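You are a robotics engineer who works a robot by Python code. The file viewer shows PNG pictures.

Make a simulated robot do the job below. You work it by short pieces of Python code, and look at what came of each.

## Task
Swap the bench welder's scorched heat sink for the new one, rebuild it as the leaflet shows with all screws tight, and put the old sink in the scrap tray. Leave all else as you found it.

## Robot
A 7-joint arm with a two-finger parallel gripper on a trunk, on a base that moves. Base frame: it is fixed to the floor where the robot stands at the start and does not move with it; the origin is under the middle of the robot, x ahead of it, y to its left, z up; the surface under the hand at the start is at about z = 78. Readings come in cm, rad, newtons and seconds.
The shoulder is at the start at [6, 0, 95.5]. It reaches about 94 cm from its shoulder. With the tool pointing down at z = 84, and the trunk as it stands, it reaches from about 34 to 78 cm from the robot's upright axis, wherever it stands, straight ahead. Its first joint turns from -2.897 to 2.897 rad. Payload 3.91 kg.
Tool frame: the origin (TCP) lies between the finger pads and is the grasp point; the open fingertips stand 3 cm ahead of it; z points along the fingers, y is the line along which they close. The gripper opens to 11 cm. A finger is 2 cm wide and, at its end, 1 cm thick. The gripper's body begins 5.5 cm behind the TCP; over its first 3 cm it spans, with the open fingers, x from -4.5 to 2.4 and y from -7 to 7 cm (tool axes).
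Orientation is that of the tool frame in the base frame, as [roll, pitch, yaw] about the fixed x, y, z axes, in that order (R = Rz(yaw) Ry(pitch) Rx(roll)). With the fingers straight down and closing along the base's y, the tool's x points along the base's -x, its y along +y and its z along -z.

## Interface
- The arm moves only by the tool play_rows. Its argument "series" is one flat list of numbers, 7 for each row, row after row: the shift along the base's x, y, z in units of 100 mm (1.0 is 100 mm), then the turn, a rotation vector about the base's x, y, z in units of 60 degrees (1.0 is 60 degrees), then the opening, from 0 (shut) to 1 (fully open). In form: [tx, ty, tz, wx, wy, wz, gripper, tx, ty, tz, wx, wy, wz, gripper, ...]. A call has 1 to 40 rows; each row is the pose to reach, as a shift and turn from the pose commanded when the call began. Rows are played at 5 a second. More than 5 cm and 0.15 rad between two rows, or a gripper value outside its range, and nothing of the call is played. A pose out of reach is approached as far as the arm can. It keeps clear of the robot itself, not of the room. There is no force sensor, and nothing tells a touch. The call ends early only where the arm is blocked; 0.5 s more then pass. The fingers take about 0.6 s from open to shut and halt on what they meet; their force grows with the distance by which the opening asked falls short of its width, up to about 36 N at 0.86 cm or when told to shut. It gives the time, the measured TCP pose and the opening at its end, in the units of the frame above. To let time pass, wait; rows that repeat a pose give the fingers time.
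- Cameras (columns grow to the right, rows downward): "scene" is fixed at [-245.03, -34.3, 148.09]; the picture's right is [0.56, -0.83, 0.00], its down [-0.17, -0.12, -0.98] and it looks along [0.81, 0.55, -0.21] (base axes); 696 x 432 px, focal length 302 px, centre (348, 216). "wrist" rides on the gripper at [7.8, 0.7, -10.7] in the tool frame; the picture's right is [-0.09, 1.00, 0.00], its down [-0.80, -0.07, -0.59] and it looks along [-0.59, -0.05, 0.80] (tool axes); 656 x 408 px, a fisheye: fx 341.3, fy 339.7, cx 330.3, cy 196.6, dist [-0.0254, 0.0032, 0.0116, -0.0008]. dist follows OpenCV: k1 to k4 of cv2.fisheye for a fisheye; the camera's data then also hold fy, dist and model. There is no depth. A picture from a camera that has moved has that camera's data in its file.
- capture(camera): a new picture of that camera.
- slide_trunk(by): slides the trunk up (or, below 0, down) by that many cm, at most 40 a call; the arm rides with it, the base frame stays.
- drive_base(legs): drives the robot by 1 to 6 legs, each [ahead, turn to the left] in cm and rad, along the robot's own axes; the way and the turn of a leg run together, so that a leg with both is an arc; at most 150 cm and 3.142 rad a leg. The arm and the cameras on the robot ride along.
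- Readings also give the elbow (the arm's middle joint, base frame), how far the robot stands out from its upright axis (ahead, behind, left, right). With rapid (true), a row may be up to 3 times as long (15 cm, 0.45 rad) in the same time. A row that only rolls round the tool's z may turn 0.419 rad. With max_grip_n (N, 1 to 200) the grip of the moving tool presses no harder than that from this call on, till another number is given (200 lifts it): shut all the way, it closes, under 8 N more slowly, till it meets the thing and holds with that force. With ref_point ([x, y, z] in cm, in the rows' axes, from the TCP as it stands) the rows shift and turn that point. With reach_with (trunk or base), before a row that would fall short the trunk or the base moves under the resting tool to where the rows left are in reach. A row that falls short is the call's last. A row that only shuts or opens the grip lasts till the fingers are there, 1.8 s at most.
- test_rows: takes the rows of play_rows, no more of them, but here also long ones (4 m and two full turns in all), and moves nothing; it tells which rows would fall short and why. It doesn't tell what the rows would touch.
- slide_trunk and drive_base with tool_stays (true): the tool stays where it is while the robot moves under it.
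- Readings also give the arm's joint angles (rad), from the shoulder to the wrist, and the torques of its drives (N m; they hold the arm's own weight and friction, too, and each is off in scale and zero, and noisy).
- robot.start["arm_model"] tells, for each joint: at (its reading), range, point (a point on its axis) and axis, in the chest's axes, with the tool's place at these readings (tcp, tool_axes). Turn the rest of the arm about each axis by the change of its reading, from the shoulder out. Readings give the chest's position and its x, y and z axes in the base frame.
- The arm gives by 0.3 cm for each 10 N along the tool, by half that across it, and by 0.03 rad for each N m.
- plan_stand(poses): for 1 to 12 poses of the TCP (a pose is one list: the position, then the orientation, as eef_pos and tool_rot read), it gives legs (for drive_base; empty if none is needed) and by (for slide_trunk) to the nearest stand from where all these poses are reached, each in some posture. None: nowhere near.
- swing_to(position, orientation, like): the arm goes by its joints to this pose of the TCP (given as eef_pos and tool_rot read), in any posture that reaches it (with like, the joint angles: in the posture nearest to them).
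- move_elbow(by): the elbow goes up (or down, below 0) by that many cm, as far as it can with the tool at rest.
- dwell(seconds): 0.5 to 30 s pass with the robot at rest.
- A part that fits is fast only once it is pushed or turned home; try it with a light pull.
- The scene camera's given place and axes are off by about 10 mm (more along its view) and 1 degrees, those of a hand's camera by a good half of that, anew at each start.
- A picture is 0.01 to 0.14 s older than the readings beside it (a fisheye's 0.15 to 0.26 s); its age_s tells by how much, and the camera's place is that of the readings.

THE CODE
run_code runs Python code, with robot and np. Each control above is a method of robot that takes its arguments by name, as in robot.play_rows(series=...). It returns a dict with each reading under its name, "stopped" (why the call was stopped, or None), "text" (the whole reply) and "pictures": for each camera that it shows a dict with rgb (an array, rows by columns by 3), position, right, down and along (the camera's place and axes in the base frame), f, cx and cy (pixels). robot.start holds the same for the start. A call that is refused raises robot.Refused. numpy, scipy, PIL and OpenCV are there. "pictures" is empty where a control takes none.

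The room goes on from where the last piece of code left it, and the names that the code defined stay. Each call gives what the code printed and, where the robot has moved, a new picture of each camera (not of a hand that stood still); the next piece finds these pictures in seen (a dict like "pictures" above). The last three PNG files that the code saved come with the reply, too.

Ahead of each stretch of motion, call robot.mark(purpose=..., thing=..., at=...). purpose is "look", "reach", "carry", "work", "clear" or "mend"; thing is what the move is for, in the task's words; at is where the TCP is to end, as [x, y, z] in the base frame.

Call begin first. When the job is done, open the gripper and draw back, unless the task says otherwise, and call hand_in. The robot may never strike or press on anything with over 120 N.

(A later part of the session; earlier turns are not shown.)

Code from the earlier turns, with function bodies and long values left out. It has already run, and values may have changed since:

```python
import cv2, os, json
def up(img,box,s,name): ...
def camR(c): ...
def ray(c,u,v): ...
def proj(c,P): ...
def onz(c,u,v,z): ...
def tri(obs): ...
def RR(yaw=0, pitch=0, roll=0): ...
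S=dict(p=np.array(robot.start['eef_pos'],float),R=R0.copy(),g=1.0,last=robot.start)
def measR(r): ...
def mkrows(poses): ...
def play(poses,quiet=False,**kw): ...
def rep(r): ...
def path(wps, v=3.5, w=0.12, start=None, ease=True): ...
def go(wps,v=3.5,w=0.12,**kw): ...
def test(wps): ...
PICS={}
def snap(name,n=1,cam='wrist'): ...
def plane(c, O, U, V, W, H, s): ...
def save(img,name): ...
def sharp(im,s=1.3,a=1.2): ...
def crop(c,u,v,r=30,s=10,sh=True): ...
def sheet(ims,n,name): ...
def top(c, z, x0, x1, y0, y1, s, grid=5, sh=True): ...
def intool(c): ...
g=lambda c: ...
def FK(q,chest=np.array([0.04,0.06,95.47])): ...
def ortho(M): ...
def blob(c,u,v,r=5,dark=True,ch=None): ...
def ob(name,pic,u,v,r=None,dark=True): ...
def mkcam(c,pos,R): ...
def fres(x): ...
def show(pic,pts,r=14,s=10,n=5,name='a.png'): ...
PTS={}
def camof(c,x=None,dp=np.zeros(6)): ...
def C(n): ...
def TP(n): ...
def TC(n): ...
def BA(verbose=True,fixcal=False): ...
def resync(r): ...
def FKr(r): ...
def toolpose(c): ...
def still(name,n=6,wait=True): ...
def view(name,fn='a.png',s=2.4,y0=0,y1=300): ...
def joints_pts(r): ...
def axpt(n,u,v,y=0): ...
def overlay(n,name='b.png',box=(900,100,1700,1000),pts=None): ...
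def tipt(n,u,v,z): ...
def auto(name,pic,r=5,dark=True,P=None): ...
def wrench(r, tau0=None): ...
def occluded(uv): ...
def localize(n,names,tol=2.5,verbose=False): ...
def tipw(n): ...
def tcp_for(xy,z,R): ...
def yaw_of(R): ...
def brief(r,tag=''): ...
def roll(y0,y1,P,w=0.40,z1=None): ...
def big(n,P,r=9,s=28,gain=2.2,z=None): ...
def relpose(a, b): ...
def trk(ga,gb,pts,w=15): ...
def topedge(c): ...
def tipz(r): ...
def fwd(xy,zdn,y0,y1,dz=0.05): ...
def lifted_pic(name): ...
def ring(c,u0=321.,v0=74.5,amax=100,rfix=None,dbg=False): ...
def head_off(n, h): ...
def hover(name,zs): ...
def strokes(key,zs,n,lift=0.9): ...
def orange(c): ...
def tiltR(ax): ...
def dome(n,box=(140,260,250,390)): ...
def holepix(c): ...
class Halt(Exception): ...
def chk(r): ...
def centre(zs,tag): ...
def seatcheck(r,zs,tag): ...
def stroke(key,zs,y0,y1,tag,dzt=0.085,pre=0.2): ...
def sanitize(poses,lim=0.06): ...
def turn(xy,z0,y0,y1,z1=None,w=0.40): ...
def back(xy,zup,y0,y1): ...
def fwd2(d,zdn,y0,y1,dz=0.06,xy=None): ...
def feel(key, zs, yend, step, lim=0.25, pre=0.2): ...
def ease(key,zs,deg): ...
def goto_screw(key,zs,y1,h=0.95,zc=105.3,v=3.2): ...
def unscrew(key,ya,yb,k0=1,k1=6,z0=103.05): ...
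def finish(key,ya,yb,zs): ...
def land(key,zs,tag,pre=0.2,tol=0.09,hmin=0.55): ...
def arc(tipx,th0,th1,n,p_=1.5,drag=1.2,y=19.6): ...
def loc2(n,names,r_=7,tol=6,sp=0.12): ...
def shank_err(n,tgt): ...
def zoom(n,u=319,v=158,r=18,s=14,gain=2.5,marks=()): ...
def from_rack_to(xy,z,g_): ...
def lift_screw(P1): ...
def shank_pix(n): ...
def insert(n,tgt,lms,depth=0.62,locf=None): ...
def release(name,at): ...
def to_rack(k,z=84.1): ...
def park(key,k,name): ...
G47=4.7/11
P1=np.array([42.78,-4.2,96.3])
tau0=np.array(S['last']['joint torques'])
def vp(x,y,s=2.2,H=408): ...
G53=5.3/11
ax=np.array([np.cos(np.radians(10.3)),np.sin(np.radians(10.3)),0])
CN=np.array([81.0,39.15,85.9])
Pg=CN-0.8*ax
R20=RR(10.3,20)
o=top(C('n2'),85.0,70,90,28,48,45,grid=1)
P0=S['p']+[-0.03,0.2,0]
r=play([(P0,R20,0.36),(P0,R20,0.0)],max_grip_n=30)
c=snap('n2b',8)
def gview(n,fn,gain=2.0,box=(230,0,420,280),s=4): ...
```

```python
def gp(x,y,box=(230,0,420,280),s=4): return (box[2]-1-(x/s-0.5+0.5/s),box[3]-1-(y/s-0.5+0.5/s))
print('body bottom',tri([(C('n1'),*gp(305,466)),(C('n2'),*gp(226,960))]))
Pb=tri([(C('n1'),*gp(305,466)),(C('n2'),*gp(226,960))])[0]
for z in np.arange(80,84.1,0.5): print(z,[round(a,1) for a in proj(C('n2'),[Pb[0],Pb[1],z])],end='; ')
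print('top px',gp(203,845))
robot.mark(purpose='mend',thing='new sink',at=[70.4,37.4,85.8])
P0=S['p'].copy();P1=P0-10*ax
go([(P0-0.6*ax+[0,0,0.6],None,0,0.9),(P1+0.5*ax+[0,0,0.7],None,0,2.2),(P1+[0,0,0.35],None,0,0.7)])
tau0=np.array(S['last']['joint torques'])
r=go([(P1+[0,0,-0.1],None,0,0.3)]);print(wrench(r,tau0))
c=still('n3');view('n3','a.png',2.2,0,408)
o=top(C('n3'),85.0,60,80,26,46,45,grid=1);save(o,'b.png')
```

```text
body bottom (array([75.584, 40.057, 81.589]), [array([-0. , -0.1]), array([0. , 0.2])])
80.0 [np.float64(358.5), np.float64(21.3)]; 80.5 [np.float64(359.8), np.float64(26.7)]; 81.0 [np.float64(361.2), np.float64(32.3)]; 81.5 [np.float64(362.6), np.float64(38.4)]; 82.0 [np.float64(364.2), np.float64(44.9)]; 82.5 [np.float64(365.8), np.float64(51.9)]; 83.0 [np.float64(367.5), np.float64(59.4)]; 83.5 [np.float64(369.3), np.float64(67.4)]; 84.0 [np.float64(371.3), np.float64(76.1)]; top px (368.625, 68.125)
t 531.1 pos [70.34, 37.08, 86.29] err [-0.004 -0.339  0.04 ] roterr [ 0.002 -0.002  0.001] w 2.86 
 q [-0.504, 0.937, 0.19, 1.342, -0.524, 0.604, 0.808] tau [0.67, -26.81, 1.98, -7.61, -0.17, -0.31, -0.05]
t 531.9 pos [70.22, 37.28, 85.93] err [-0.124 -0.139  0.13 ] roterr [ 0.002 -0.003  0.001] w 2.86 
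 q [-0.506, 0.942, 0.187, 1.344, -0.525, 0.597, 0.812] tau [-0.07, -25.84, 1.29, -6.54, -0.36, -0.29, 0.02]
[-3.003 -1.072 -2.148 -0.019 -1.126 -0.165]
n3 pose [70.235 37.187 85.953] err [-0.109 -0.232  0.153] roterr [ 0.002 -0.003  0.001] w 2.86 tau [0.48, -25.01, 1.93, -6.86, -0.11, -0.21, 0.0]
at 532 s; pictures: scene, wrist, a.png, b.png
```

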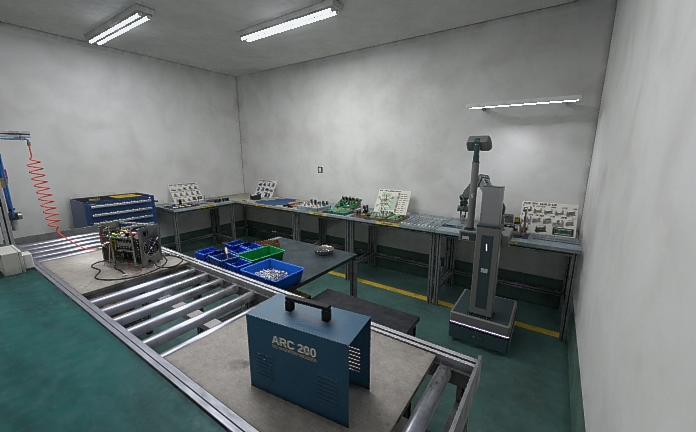

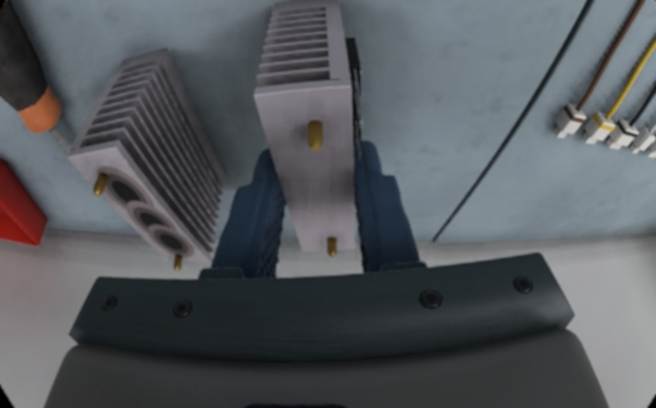

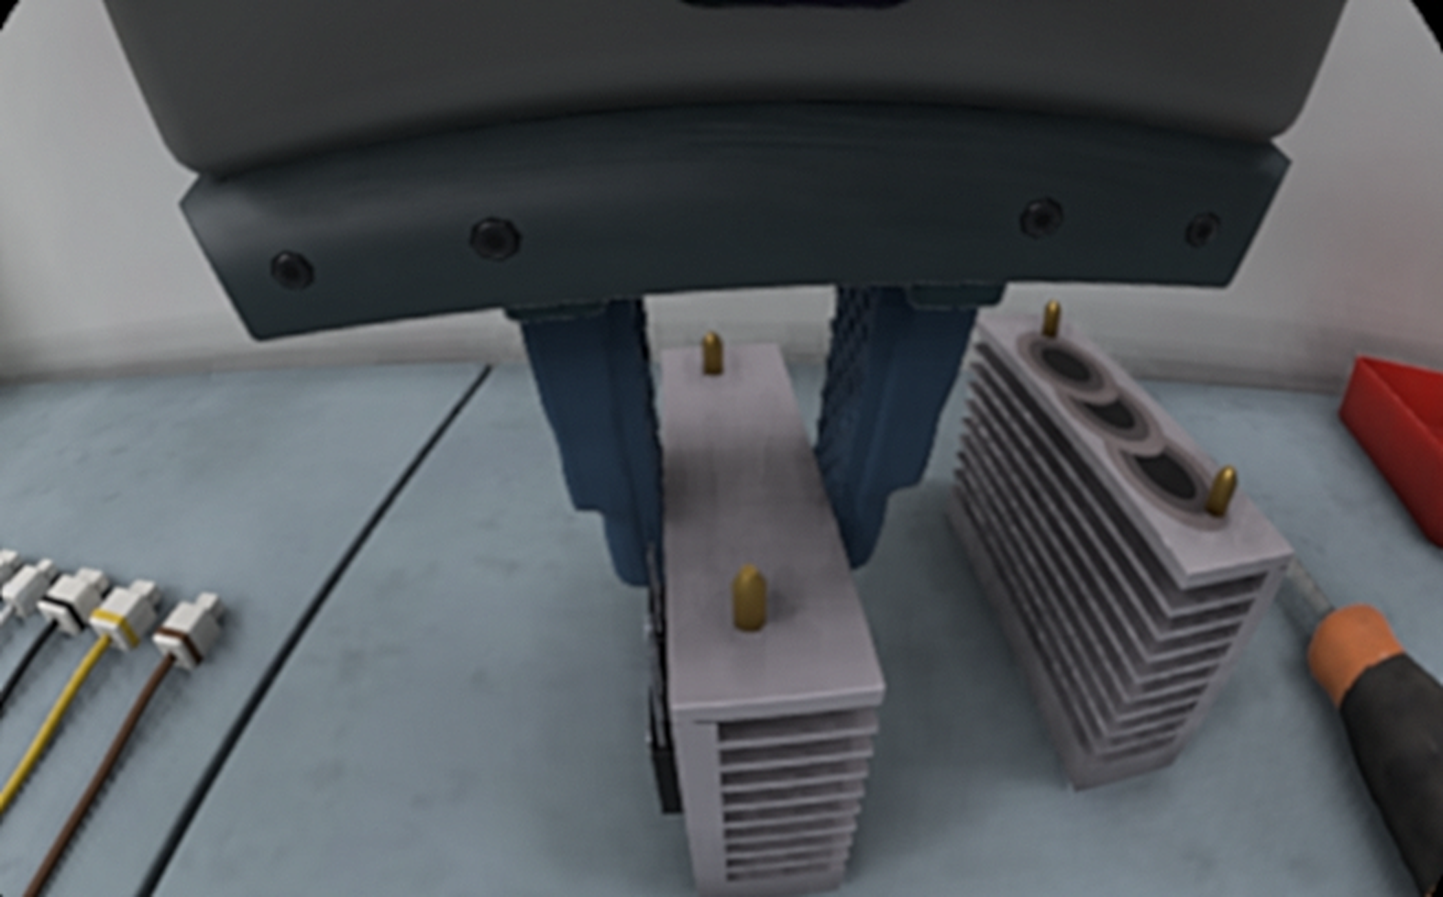

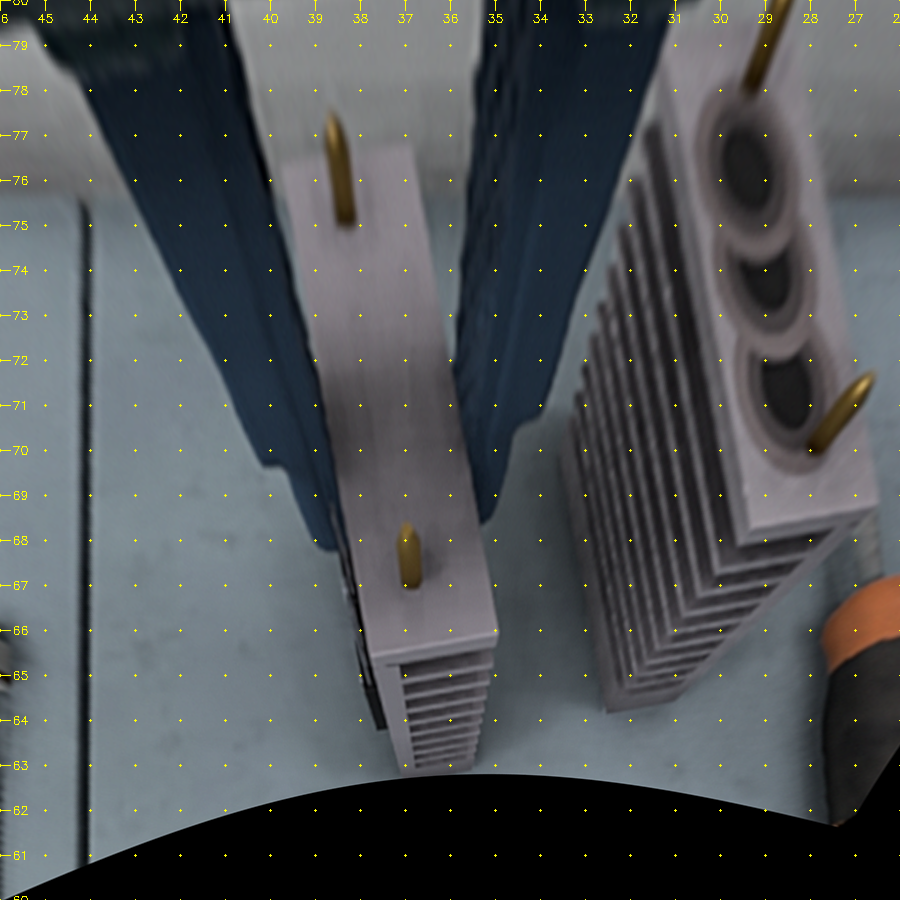

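```python
c=C('n3')
pa=onz(c,*vp(749,621),85.0);pb=onz(c,*vp(713,371),85.0);print(pa,pb,np.degrees(np.arctan2(*(pb-pa)[1::-1])))
robot.mark(purpose='reach',thing='new sink',at=[71.15,37.4,85.7])
G50=5.0/11
play([(S['p']+[0,0,0.1],R20,G50)],quiet=True)
go([((71.2,37.55,85.7),RR(10.4),G50)],w=0.09)
c=still('n4');view('n4','a.png',2.2,0,408)
o=top(C('n4'),85.0,60,80,26,46,45,grid=1);save(o,'b.png')
```

```text
[67.122 36.859 85.   ] [75.158 38.307 85.   ] 10.208674973458153
t 534.3 pos [70.96, 37.36, 85.94] err [-0.24 -0.19  0.24] roterr [ 0.    -0.004 -0.002] w 4.95 
 q [-0.431, 1.157, 0.351, 0.887, -0.354, 1.143, 0.548] tau [0.03, -26.49, 2.32, -6.36, -0.11, 0.09, 0.05]
n4 pose [71.122 37.559 85.823] err [-0.078  0.009  0.123] roterr [-0.001 -0.005 -0.002] w 4.95 tau [0.04, -27.76, 2.82, -6.33, -0.05, -0.02, 0.03]
at 535 s; pictures: scene, wrist, a.png, b.png
```

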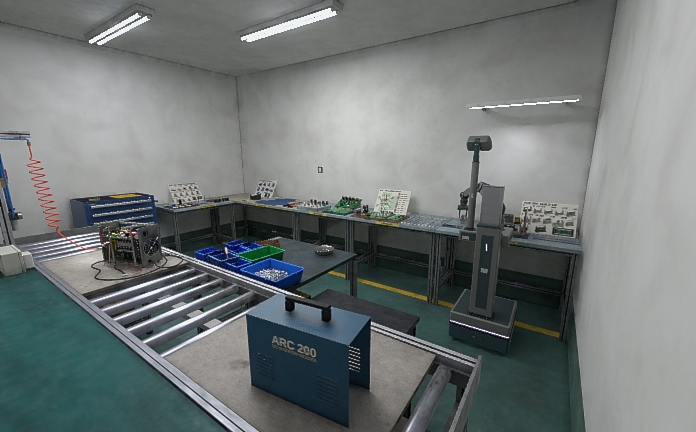

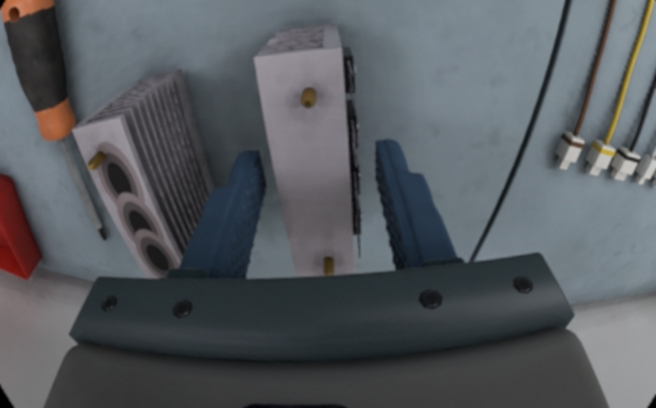

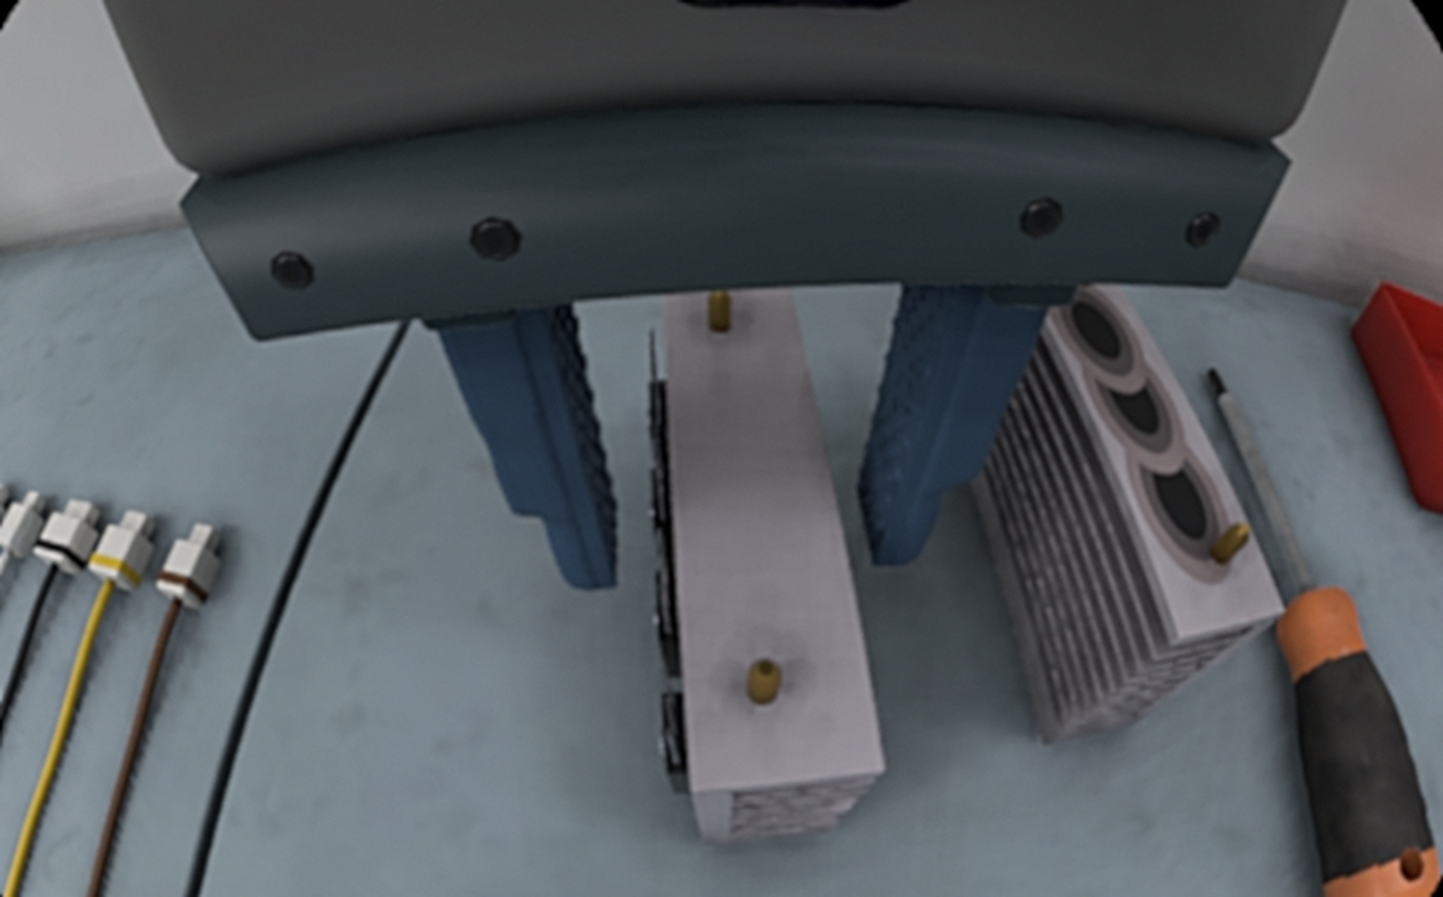

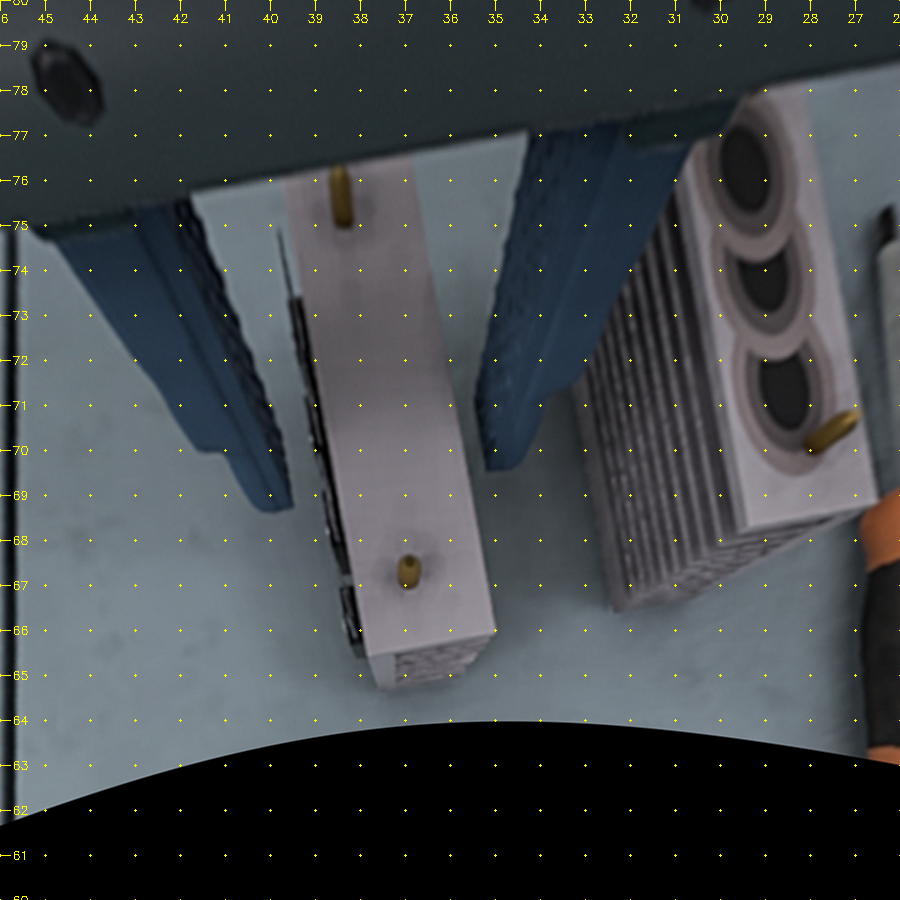

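```python
P0=S['p']+[0.02,-0.1,0]
r=play([(P0,S['R'],0.36),(P0,S['R'],0.0)],max_grip_n=36)
c=still('n5');view('n5','a.png',2.2,0,408)
ims=[zoom('n5',u,v,16,12,1.5) for u,v in [(312,97),(330,266),(260,55),(345,48)]]+[zoom('o1',u,v,16,12,1.5) for u,v in [(298,97),(320,266),(260,55),(345,48)]]
sheet(ims,4,'b.png')
```

```text
t 535.5 pos [71.09, 37.31, 85.65] err [-0.13 -0.14 -0.05] roterr [ 0.    -0.004 -0.002] w 2.83 
 q [-0.426, 1.155, 0.351, 0.892, -0.354, 1.14, 0.546] tau [-0.42, -26.57, 2.34, -6.78, -0.18, -0.17, 0.06]
n5 pose [71.113 37.356 85.687] err [-0.107 -0.094 -0.013] roterr [ 0.    -0.004 -0.002] w 2.86 tau [0.17, -26.77, 2.64, -6.21, -0.09, -0.25, -0.01]
at 536 s; pictures: scene, wrist, a.png, b.png
```

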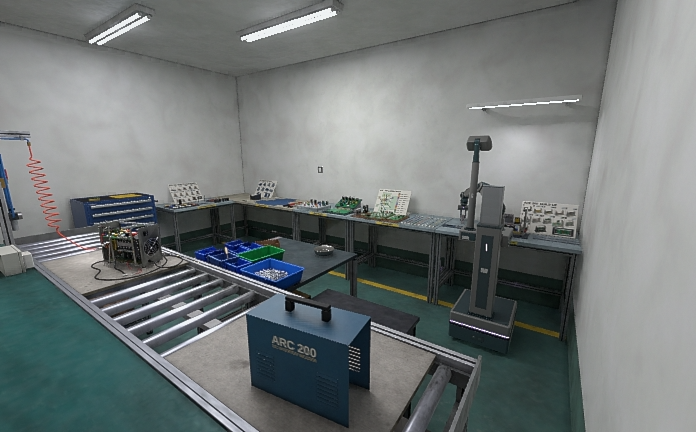

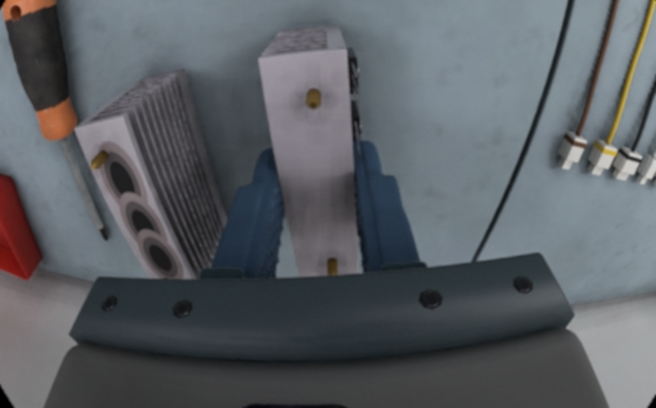

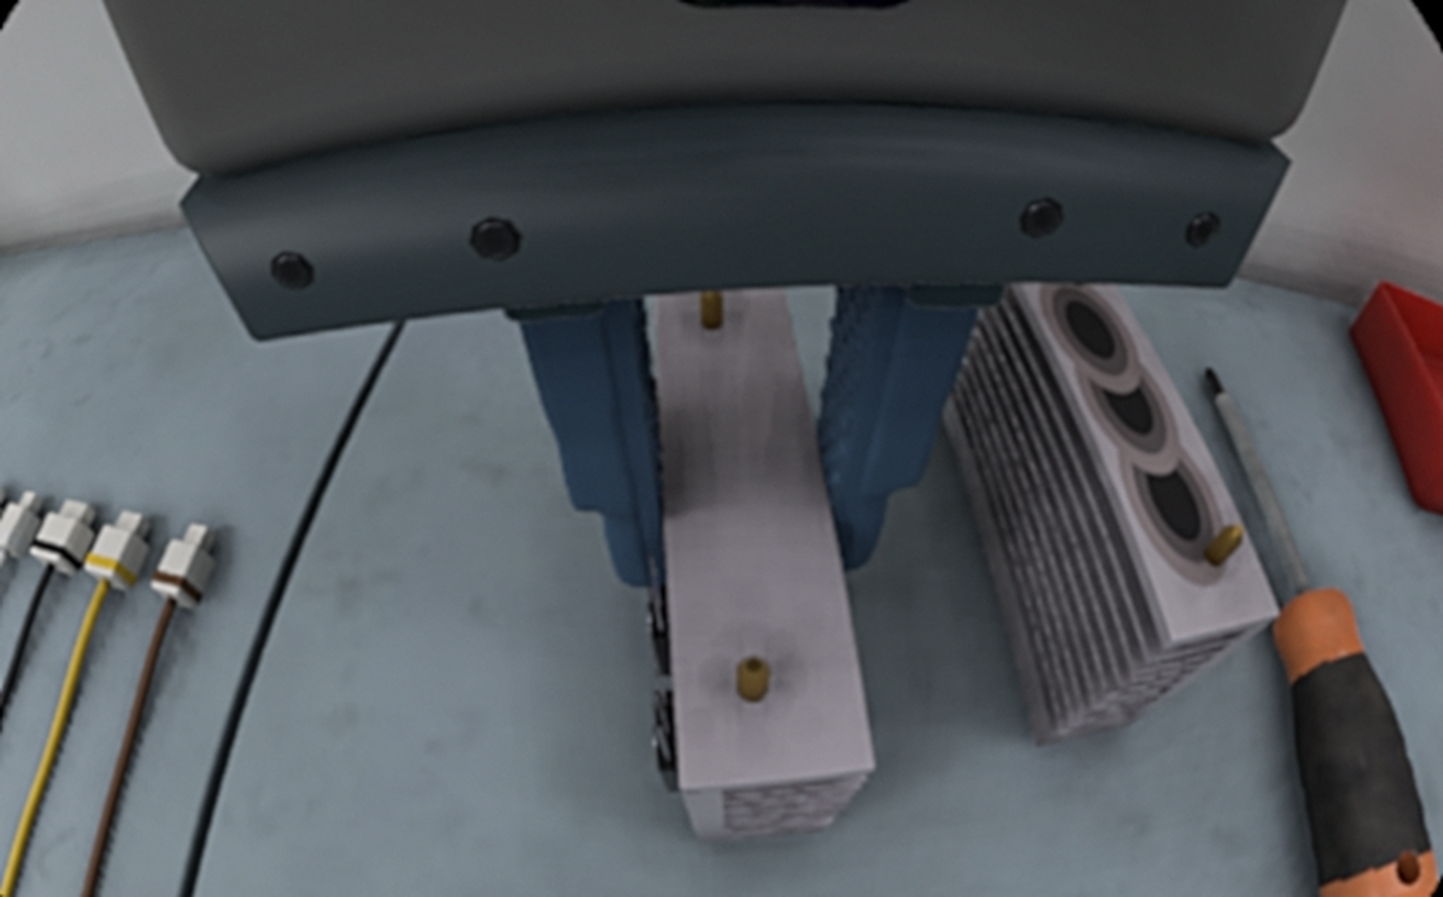

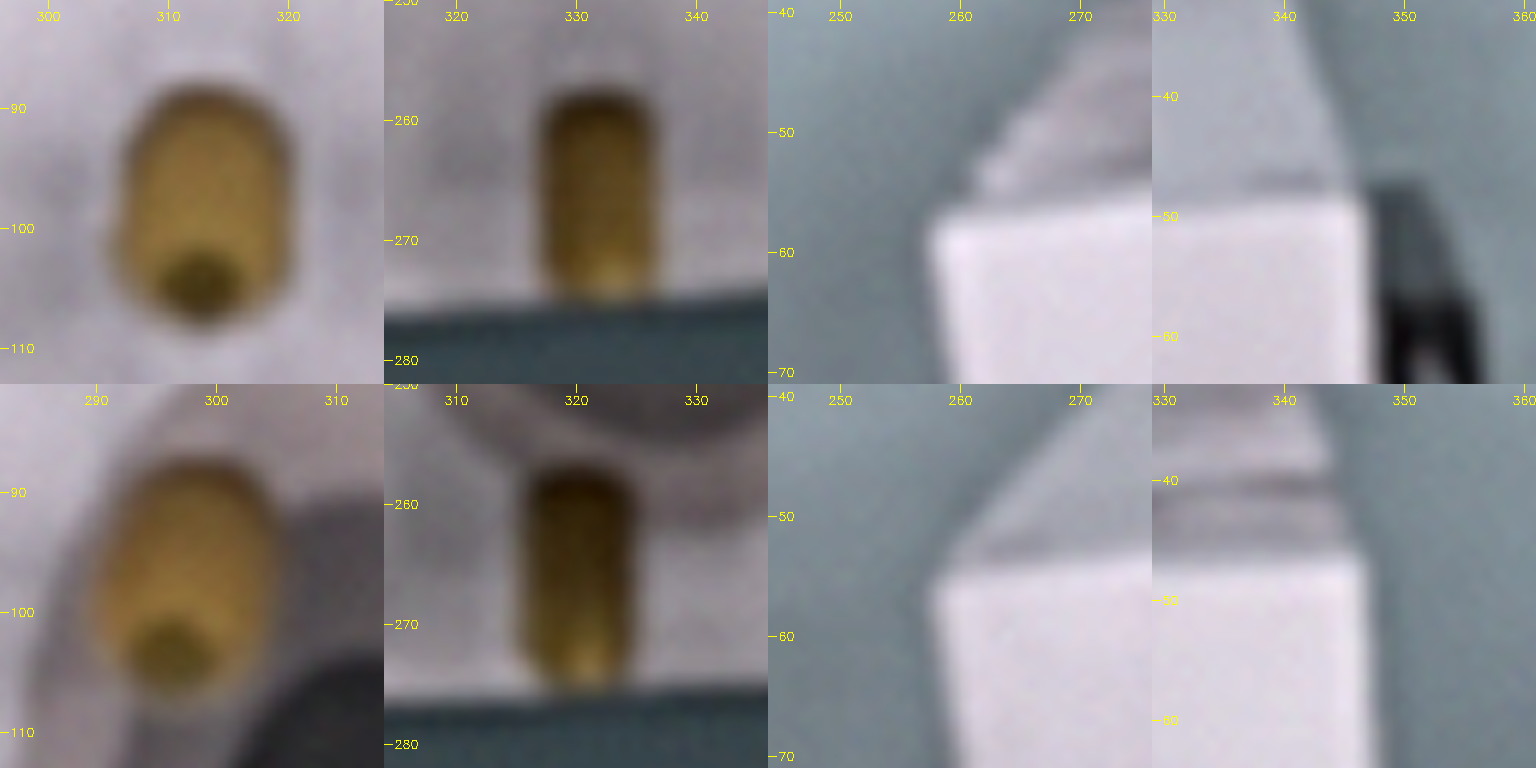

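```python
print('pins in tool',tipt('n5',312.8,105,0.69-0.95),tipt('n5',331.8,260.5,0.69),tipt('o1',296.3,103.6,0.7-0.95),tipt('o1',320.3,260,0.7))
robot.mark(purpose='carry',thing='new sink',at=[42.86,-4.2,96.3])
R90=RR(90)
go([((71.0,37.4,88.5),None,0,1.5),((70,35.5,95.5),RR(14),0),((61,8,106.5),RR(72),0),((54,-2.8,107),R90,0),((45,-4.15,106.3),R90,0),((42.86,-4.2,104),R90,0,2.0),((42.86,-4.2,98.0),R90,0,1.5)],v=3.3,w=0.13)
c=still('n6');view('n6','a.png',2.2,0,408)
print(np.abs(PICS['n6']['rgb'][60:250,290:340].astype(float)-PICS['n5']['rgb'][60:250,290:340]).mean())
ims=[zoom('n6',u,v,16,12,1.5) for u,v in [(312,97),(330,266)]]
for k in ['pFL','pFR']:
    uv=proj(C('n6'),PTS[k]);print(uv);ims.append(zoom('n6',uv[0],uv[1],16,12,1.5,[PTS[k]]))
sheet(ims,4,'b.png')
```

```text
pins in tool [ 3.99   0.247 -0.26 ] [-4.004  0.247  0.69 ] [ 4.085 -0.262 -0.25 ] [-3.931 -0.288  0.7  ]
t 542.0 pos [42.73, -4.07, 97.74] err [-0.13  0.13 -0.26] roterr [ 0.003  0.001 -0.001] w 2.86 
 q [0.853, 0.056, 0.73, 2.424, -0.052, 0.677, -1.653] tau [-0.07, -7.63, 0.61, -5.84, -0.04, -0.1, -0.02]
n6 pose [42.746 -4.096 97.781] err [-0.114  0.104 -0.219] roterr [ 0.004  0.001 -0.001] w 2.86 tau [0.09, -7.81, 0.84, -5.96, 0.02, 0.04, -0.01]
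19.443438596491227
[179.909 256.525]
[121.831 116.064]
at 542 s; pictures: scene, wrist, a.png, b.png
```

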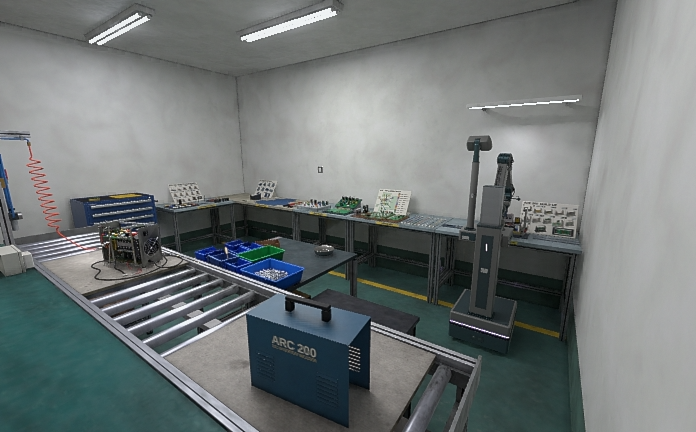

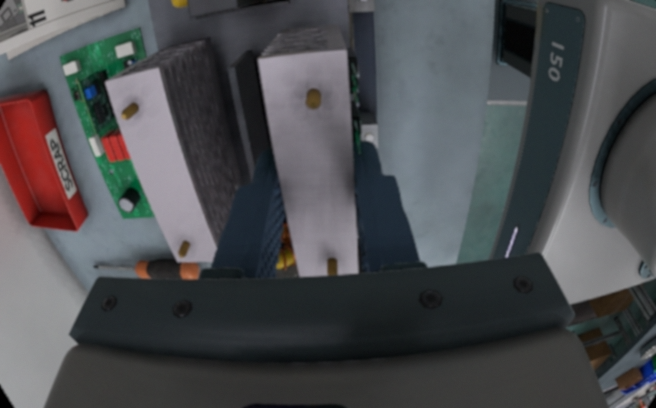

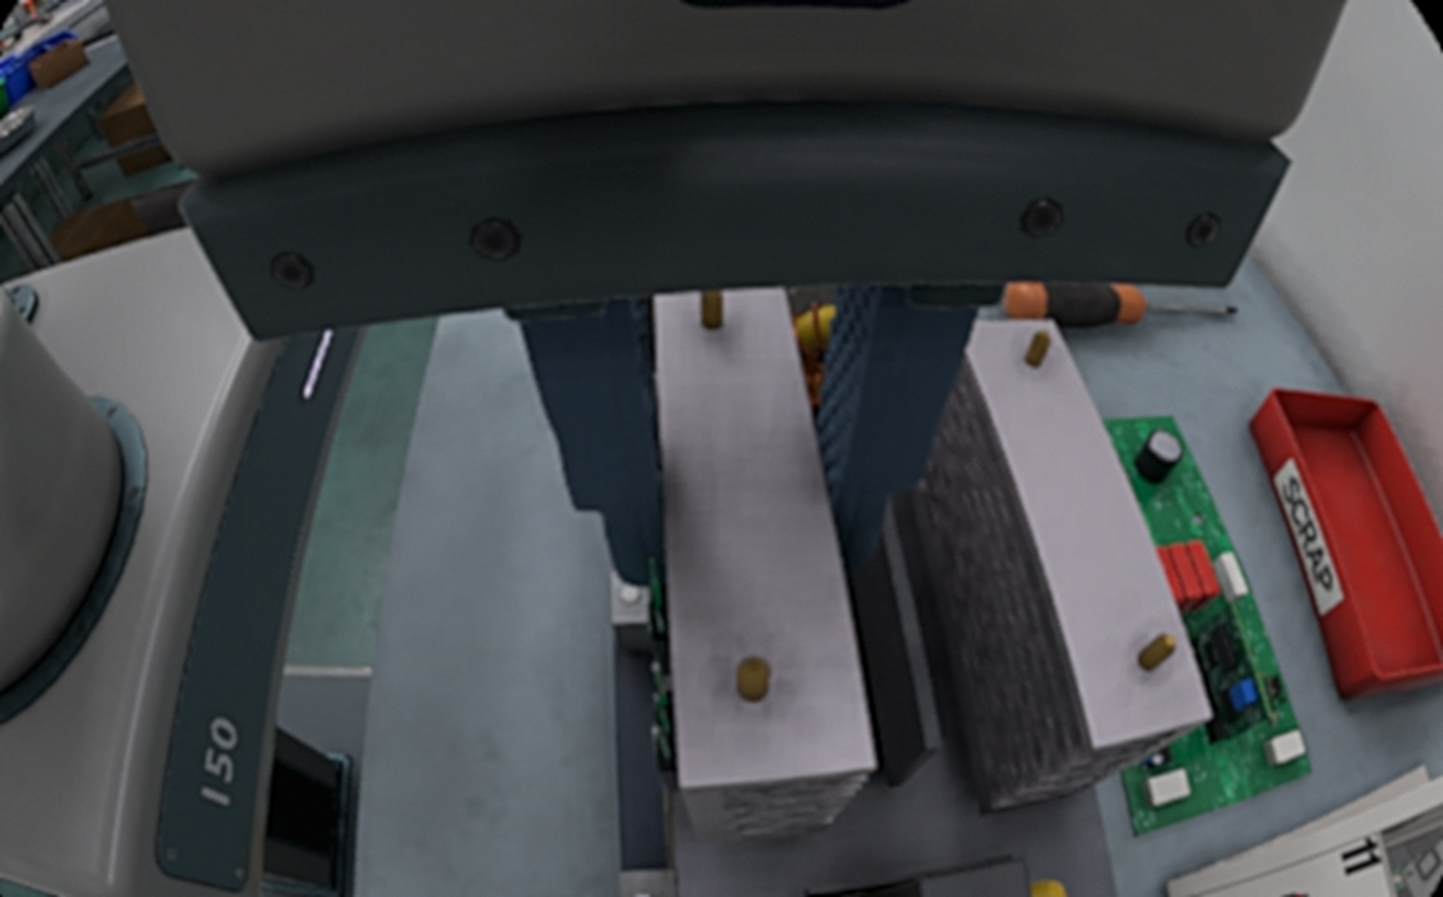

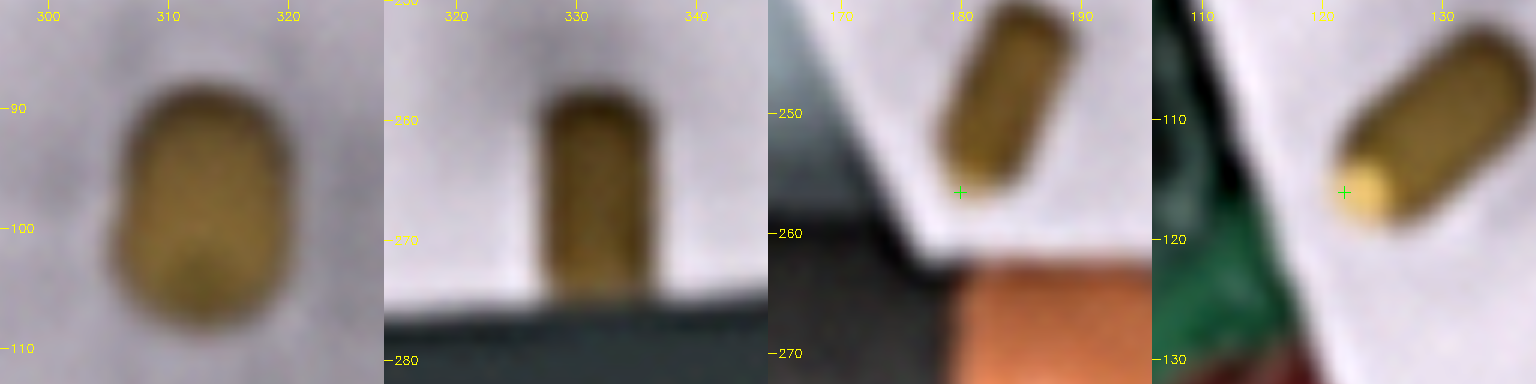

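```python
ims=[]
for k in ['pFL','pFR']:
    uv=proj(C('k2'),PTS[k]);ims.append(zoom('k2',uv[0],uv[1],16,12,1.5,[PTS[k]]))
ims+=[zoom('k2',u,v,16,12,1.5) for u,v in [(298,97),(320,266)]]
sheet(ims,4,'a.png')
P,R=TP('k2');print('old',P+R@[4.085,-0.262,-0.25],P+R@[-3.931,-0.288,0.7],'bottom',P+R@[4.085,-0.262,7.68],P+R@[-3.931,-0.288,7.68])
P,R=TP('n6');print('new',P+R@[3.99,0.247,-0.26],P+R@[-4.004,0.247,0.69],'bottom',P+R@[3.99,0.247,7.69],P+R@[-4.004,0.247,7.69])
print('far in n6',onz(C('n6'),180.8,255.6,96.56),onz(C('n6'),123.2,116.3,96.56))
```

```text
old [42.606 -0.267 96.509] [42.572 -8.286 95.588] bottom [42.602 -0.295 88.579] [42.569 -8.311 88.608]
new [42.495 -8.086 98.026] [42.503 -0.089 97.106] bottom [42.489 -8.057 90.077] [42.498 -0.063 90.106]
far in n6 [50.398 -0.293 96.56 ] [50.374 -8.24  96.56 ]
at 542 s; pictures: a.png
```

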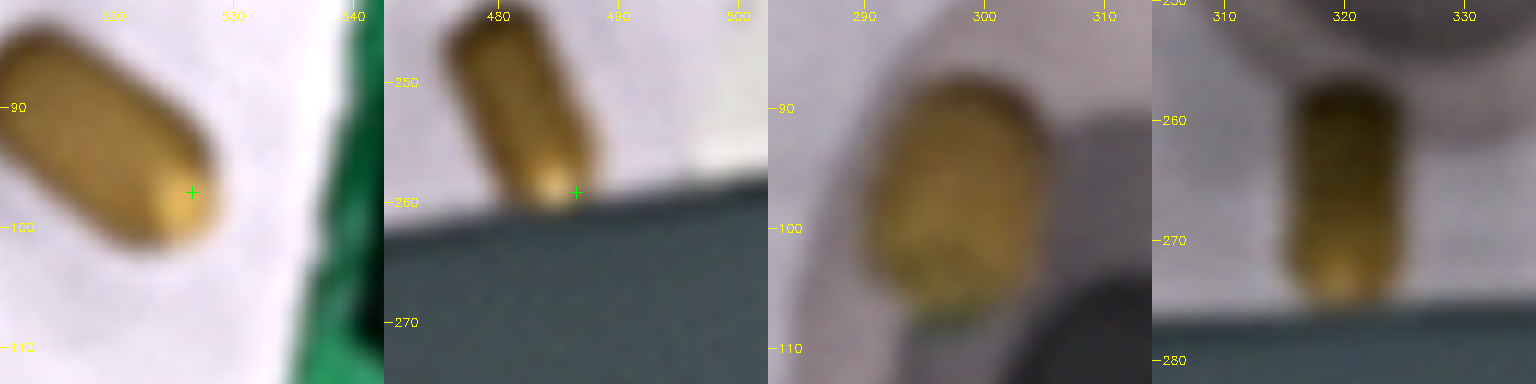

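```python
def pinc(c,u,v,r=12):
    # centroid of a brass pin
    im=c['rgb'].astype(float);x0,y0=int(round(u))-r,int(round(v))-r
    W=im[y0:y0+2*r+1,x0:x0+2*r+1];m=(W[...,0]-W[...,2])/(W.sum(2)+30)
    w=np.clip((m-0.06)/0.08,0,1);n,lab=cv2.connectedComponents((w>0).astype(np.uint8))
    k=lab[r,r] if lab[r,r] else np.argmax(np.bincount(lab.ravel())[1:])+1
    w=w*(lab==k);yy,xx=np.mgrid[y0:y0+2*r+1,x0:x0+2*r+1];return np.array([(w*xx).sum(),(w*yy).sum()])/w.sum()
def sink_err(n):
    c=C(n);F=[]
    for k in ['pFL','pFR']:
        uv=proj(c,PTS[k]-[0,0,0.48]);o=pinc(PICS[n],*uv);F.append(onz(c,*o,96.08))
    P,R=TP(n);B=[P+R@[-4.004,0.247,7.69],P+R@[3.99,0.247,7.69]]
    F=np.array(F);B=np.array(B);e=B.mean(0)-F.mean(0)-[-7.82,0,0]
    print(n,'far',F.round(2).tolist(),'holes',B.round(2).tolist(),'err',e[:2],'pin px',pinc(PICS[n],313,98));return e
sink_err('n6')
r=go([(S['p']+[0.04,-0.15,-0.65],None,0,0.35)])
c=still('n7');sink_err('n7')
```

```text
n6 far [[50.37, -0.33, 96.08], [50.32, -8.26, 96.08]] holes [[42.5, -0.06, 90.11], [42.49, -8.06, 90.08]] err [-0.033  0.234] pin px [313.11   98.591]
t 543.1 pos [42.72, -4.22, 97.39] err [-0.18  0.13  0.04] roterr [ 0.003  0.001 -0.001] w 2.86 
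 q [0.85, 0.07, 0.726, 2.429, -0.068, 0.661, -1.641] tau [0.38, -8.35, 0.61, -5.58, 0.07, -0.03, -0.03]
n7 pose [42.736 -4.215 97.371] err [-0.164  0.135  0.021] roterr [ 0.004 -0.    -0.002] w 2.86 tau [-0.03, -7.93, 0.85, -5.97, 0.0, 0.04, -0.01]
n7 far [[50.42, -0.25, 96.08], [50.36, -8.23, 96.08]] holes [[42.5, -0.18, 89.7], [42.48, -8.17, 89.67]] err [-0.08  0.06] pin px [313.136  98.526]
at 544 s; pictures: scene, wrist
```

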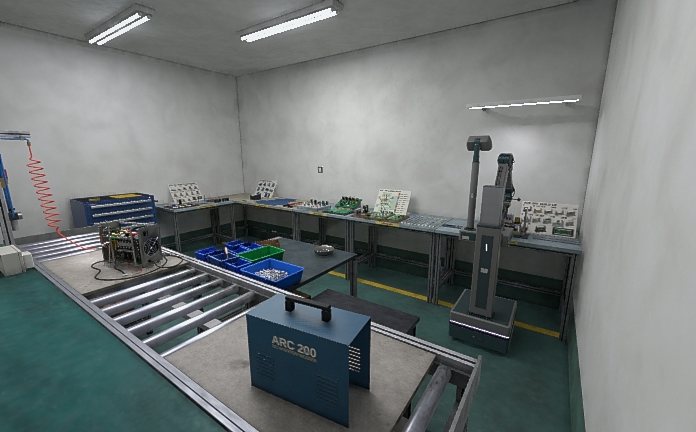

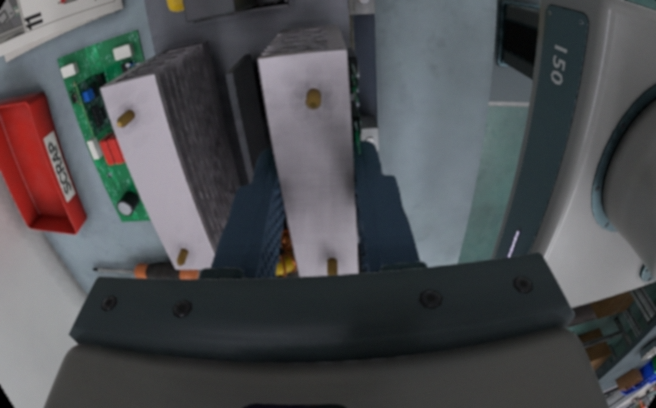

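```python
tau0=np.array(S['last']['joint torques'])
P0=S['p']+[0.05,-0.03,0]
for z in [96.75,96.3]:
    r=go([((P0[0],P0[1],z),None,0,0.25)]);w=wrench(r,tau0);print('wrench',w)
    if abs(w[2])>12: break
c=still('n8');sink_err('n8');view('n8','a.png',2.2,0,408)
```

```text
t 544.6 pos [42.86, -4.39, 96.66] err [-0.09 -0.01 -0.09] roterr [ 0.011  0.002 -0.   ] w 2.86 
 q [0.845, 0.094, 0.721, 2.433, -0.087, 0.642, -1.625] tau [1.19, -8.07, 0.11, -5.73, -0.53, -0.11, 0.01]
wrench [-0.784 -2.836 -1.616 -0.328 -0.259 -0.022]
t 545.4 pos [42.86, -4.29, 96.18] err [-0.09  0.09 -0.12] roterr [ 0.005  0.002 -0.   ] w 2.86 
 q [0.836, 0.11, 0.716, 2.436, -0.112, 0.627, -1.599] tau [0.69, -7.96, 0.05, -6.01, -0.32, -0.14, -0.11]
wrench [-0.409 -2.808 -0.851  0.162 -0.251  0.098]
n8 pose [42.794 -4.383 96.199] err [-0.156 -0.003 -0.101] roterr [ 0.007  0.001 -0.002] w 2.86 tau [1.39, -8.78, -0.18, -5.51, -0.48, 0.02, -0.1]
n8 far [[50.29, -0.53, 96.08], [50.27, -8.41, 96.08]] holes [[42.55, -0.32, 88.54], [42.53, -8.32, 88.48]] err [0.079 0.149] pin px [313.151  98.438]
at 546 s; pictures: scene, wrist, a.png
```

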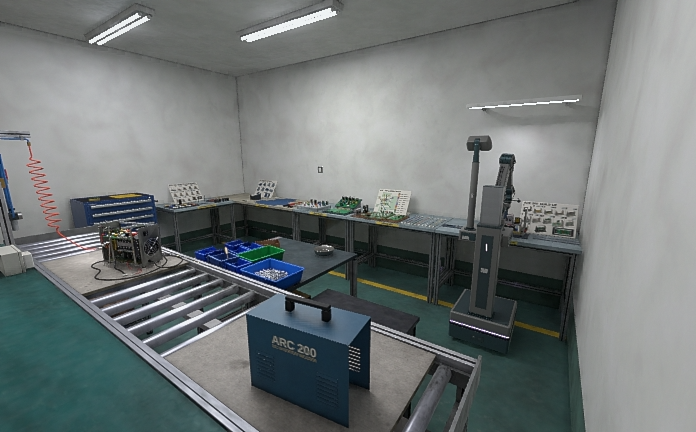

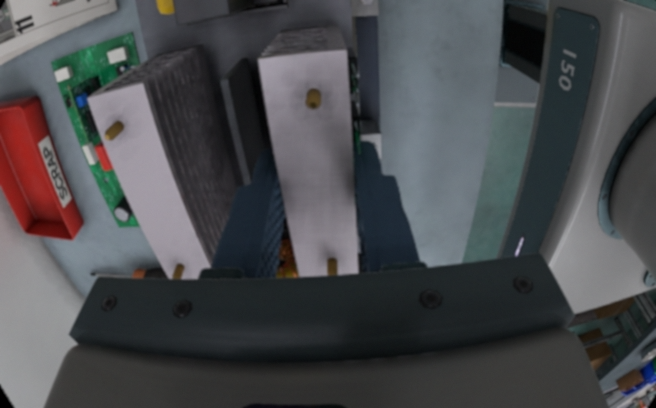

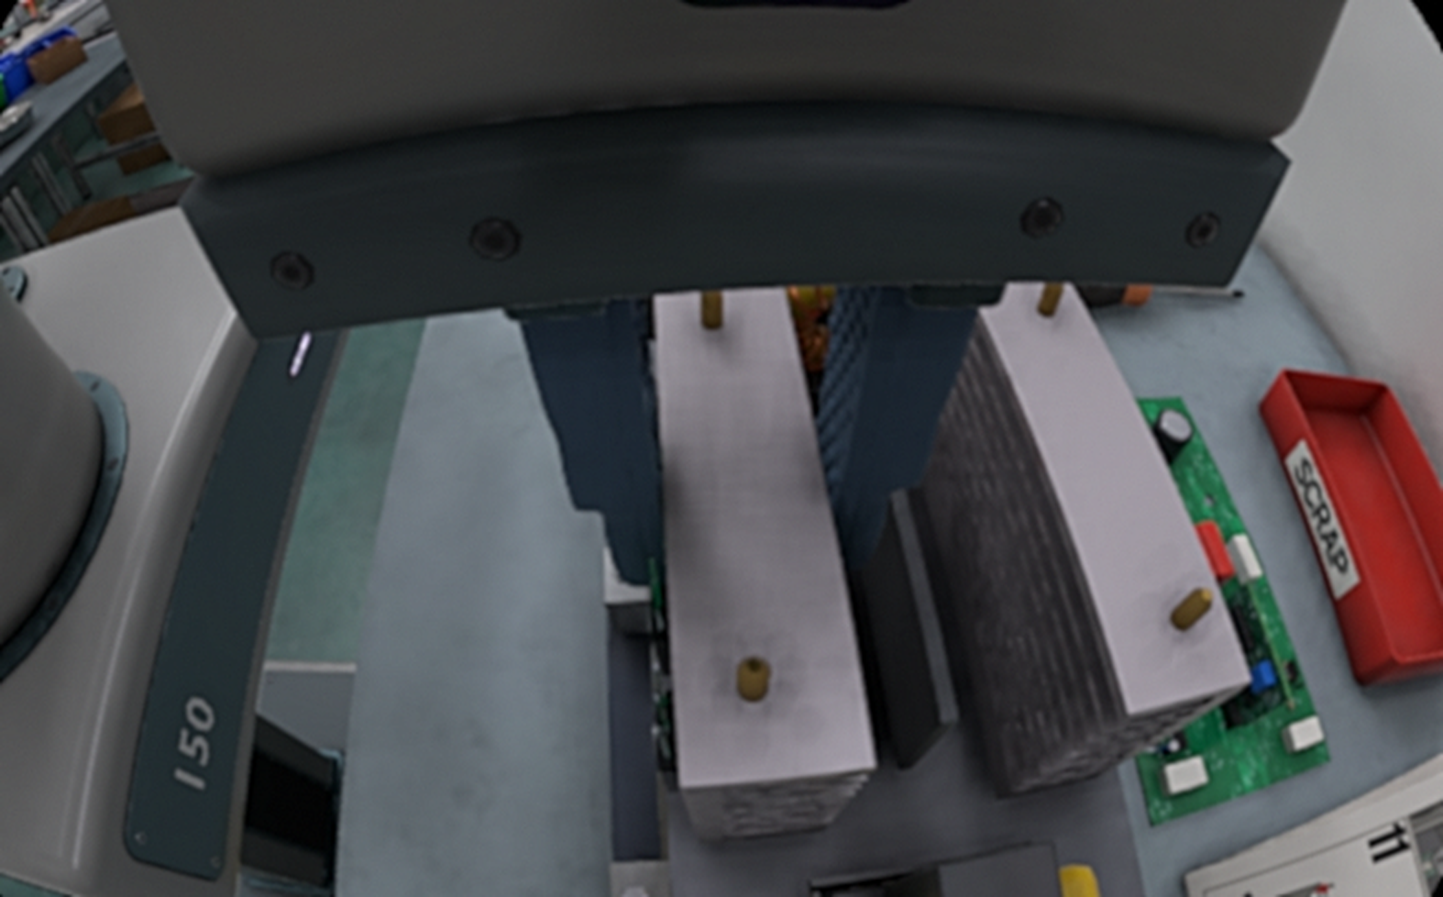

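```python
robot.mark(purpose='work',thing='new sink',at=[42.86,-4.25,96.2])
r=go([(S['p']+[-0.03,0.1,-0.45],None,0,0.25)]);w=wrench(r,tau0);print('wrench',w)
c=still('n9');sink_err('n9');print(wrench(S['last'],tau0))
ims=[]
for n in ['n8','n9']:
  for k in ['pFL','pFR']:
    uv=proj(C(n),PTS[k]);ims.append(zoom(n,uv[0],uv[1],16,12,1.5,[PTS[k]]))
sheet(ims,4,'b.png')
```

```text
t 546.5 pos [42.87, -4.27, 96.15] err [-0.05  0.01  0.3 ] roterr [ 0.005  0.001 -0.003] w 2.86 
 q [0.829, 0.112, 0.716, 2.436, -0.12, 0.627, -1.588] tau [-0.72, -5.0, 1.23, -2.41, 0.01, -0.18, -0.02]
wrench [ -1.221   2.414 -14.28   -0.457  -0.464   0.01 ]
n9 pose [42.862 -4.367 96.137] err [-0.058 -0.087  0.287] roterr [ 0.003  0.002 -0.003] w 2.86 tau [-0.2, -5.96, 1.13, -2.92, 0.06, -0.04, -0.01]
n9 far [[50.3, -0.59, 96.08], [50.32, -8.42, 96.08]] holes [[42.62, -0.34, 88.46], [42.59, -8.33, 88.43]] err [0.113 0.172] pin px [313.099  98.452]
[-2.958  1.579 -9.713 -0.212 -0.684 -0.002]
at 547 s; pictures: scene, wrist, b.png
```

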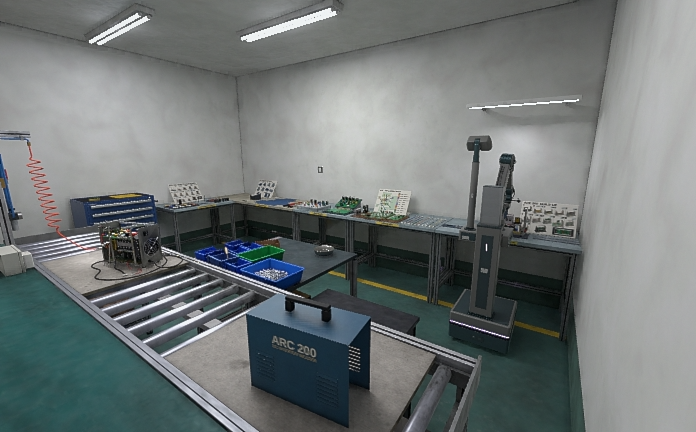

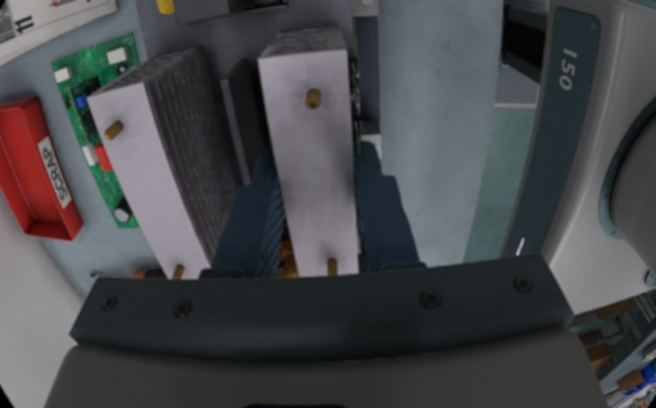

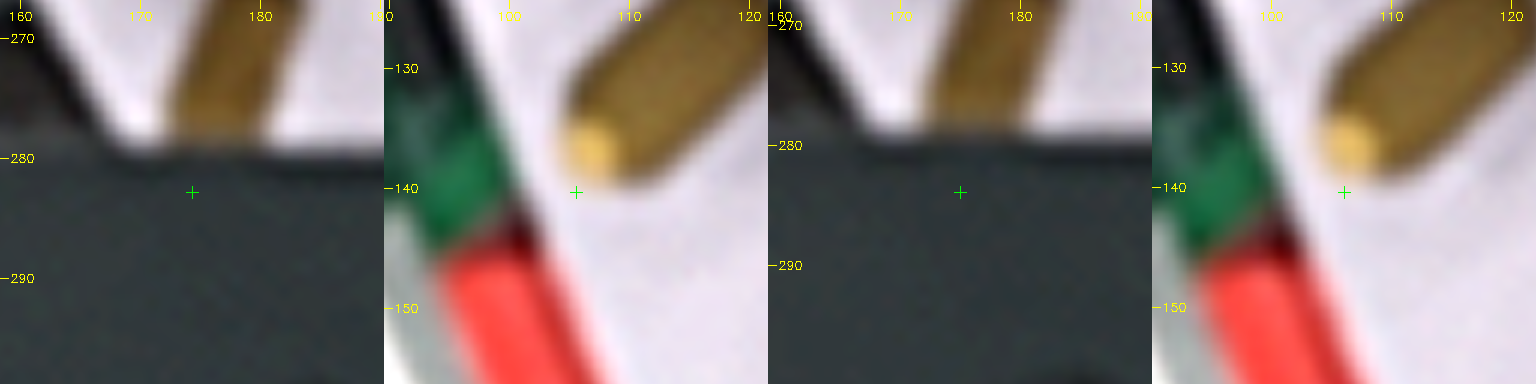

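```python
robot.mark(purpose='clear',thing='new sink',at=[42.86,-4.25,100.5])
P0=S['p']+[0,0,0.3]
play([(P0,R90,0.0),(P0,R90,G47)],quiet=True)
robot.mark(purpose='reach',thing='board',at=[65.05,0.08,81.6])
go([((42.9,-4.25,100.3),None,G47,1.5),((46.5,-3.8,102.5),None,G47,2.5)])
c=still('n10');view('n10','a.png',2.2,0,408)
ims=[]
for k in ['pNL','pNR','pFL','pFR']:
    P_=np.r_[PTS[k][:2],96.56];uv=proj(C('n10'),P_);ims.append(zoom('n10',uv[0],uv[1],16,12,1.5,[P_]))
sheet(ims,4,'b.png');view('b5','c.png',2.2,0,408)
```

```text
t 549.2 pos [46.42, -3.81, 102.45] err [-0.08 -0.01 -0.05] roterr [ 0.005  0.003 -0.003] w 4.65 
 q [0.826, 0.047, 0.726, 2.257, -0.038, 0.852, -1.642] tau [-0.14, -7.16, 0.81, -6.04, -0.04, -0.07, 0.01]
n10 pose [ 46.403  -3.867 102.425] err [-0.097 -0.067 -0.075] roterr [ 0.004  0.001 -0.002] w 4.65 tau [0.43, -7.96, 0.79, -5.91, 0.0, 0.0, -0.02]
at 550 s; pictures: scene, wrist, a.png, b.png, c.png
```

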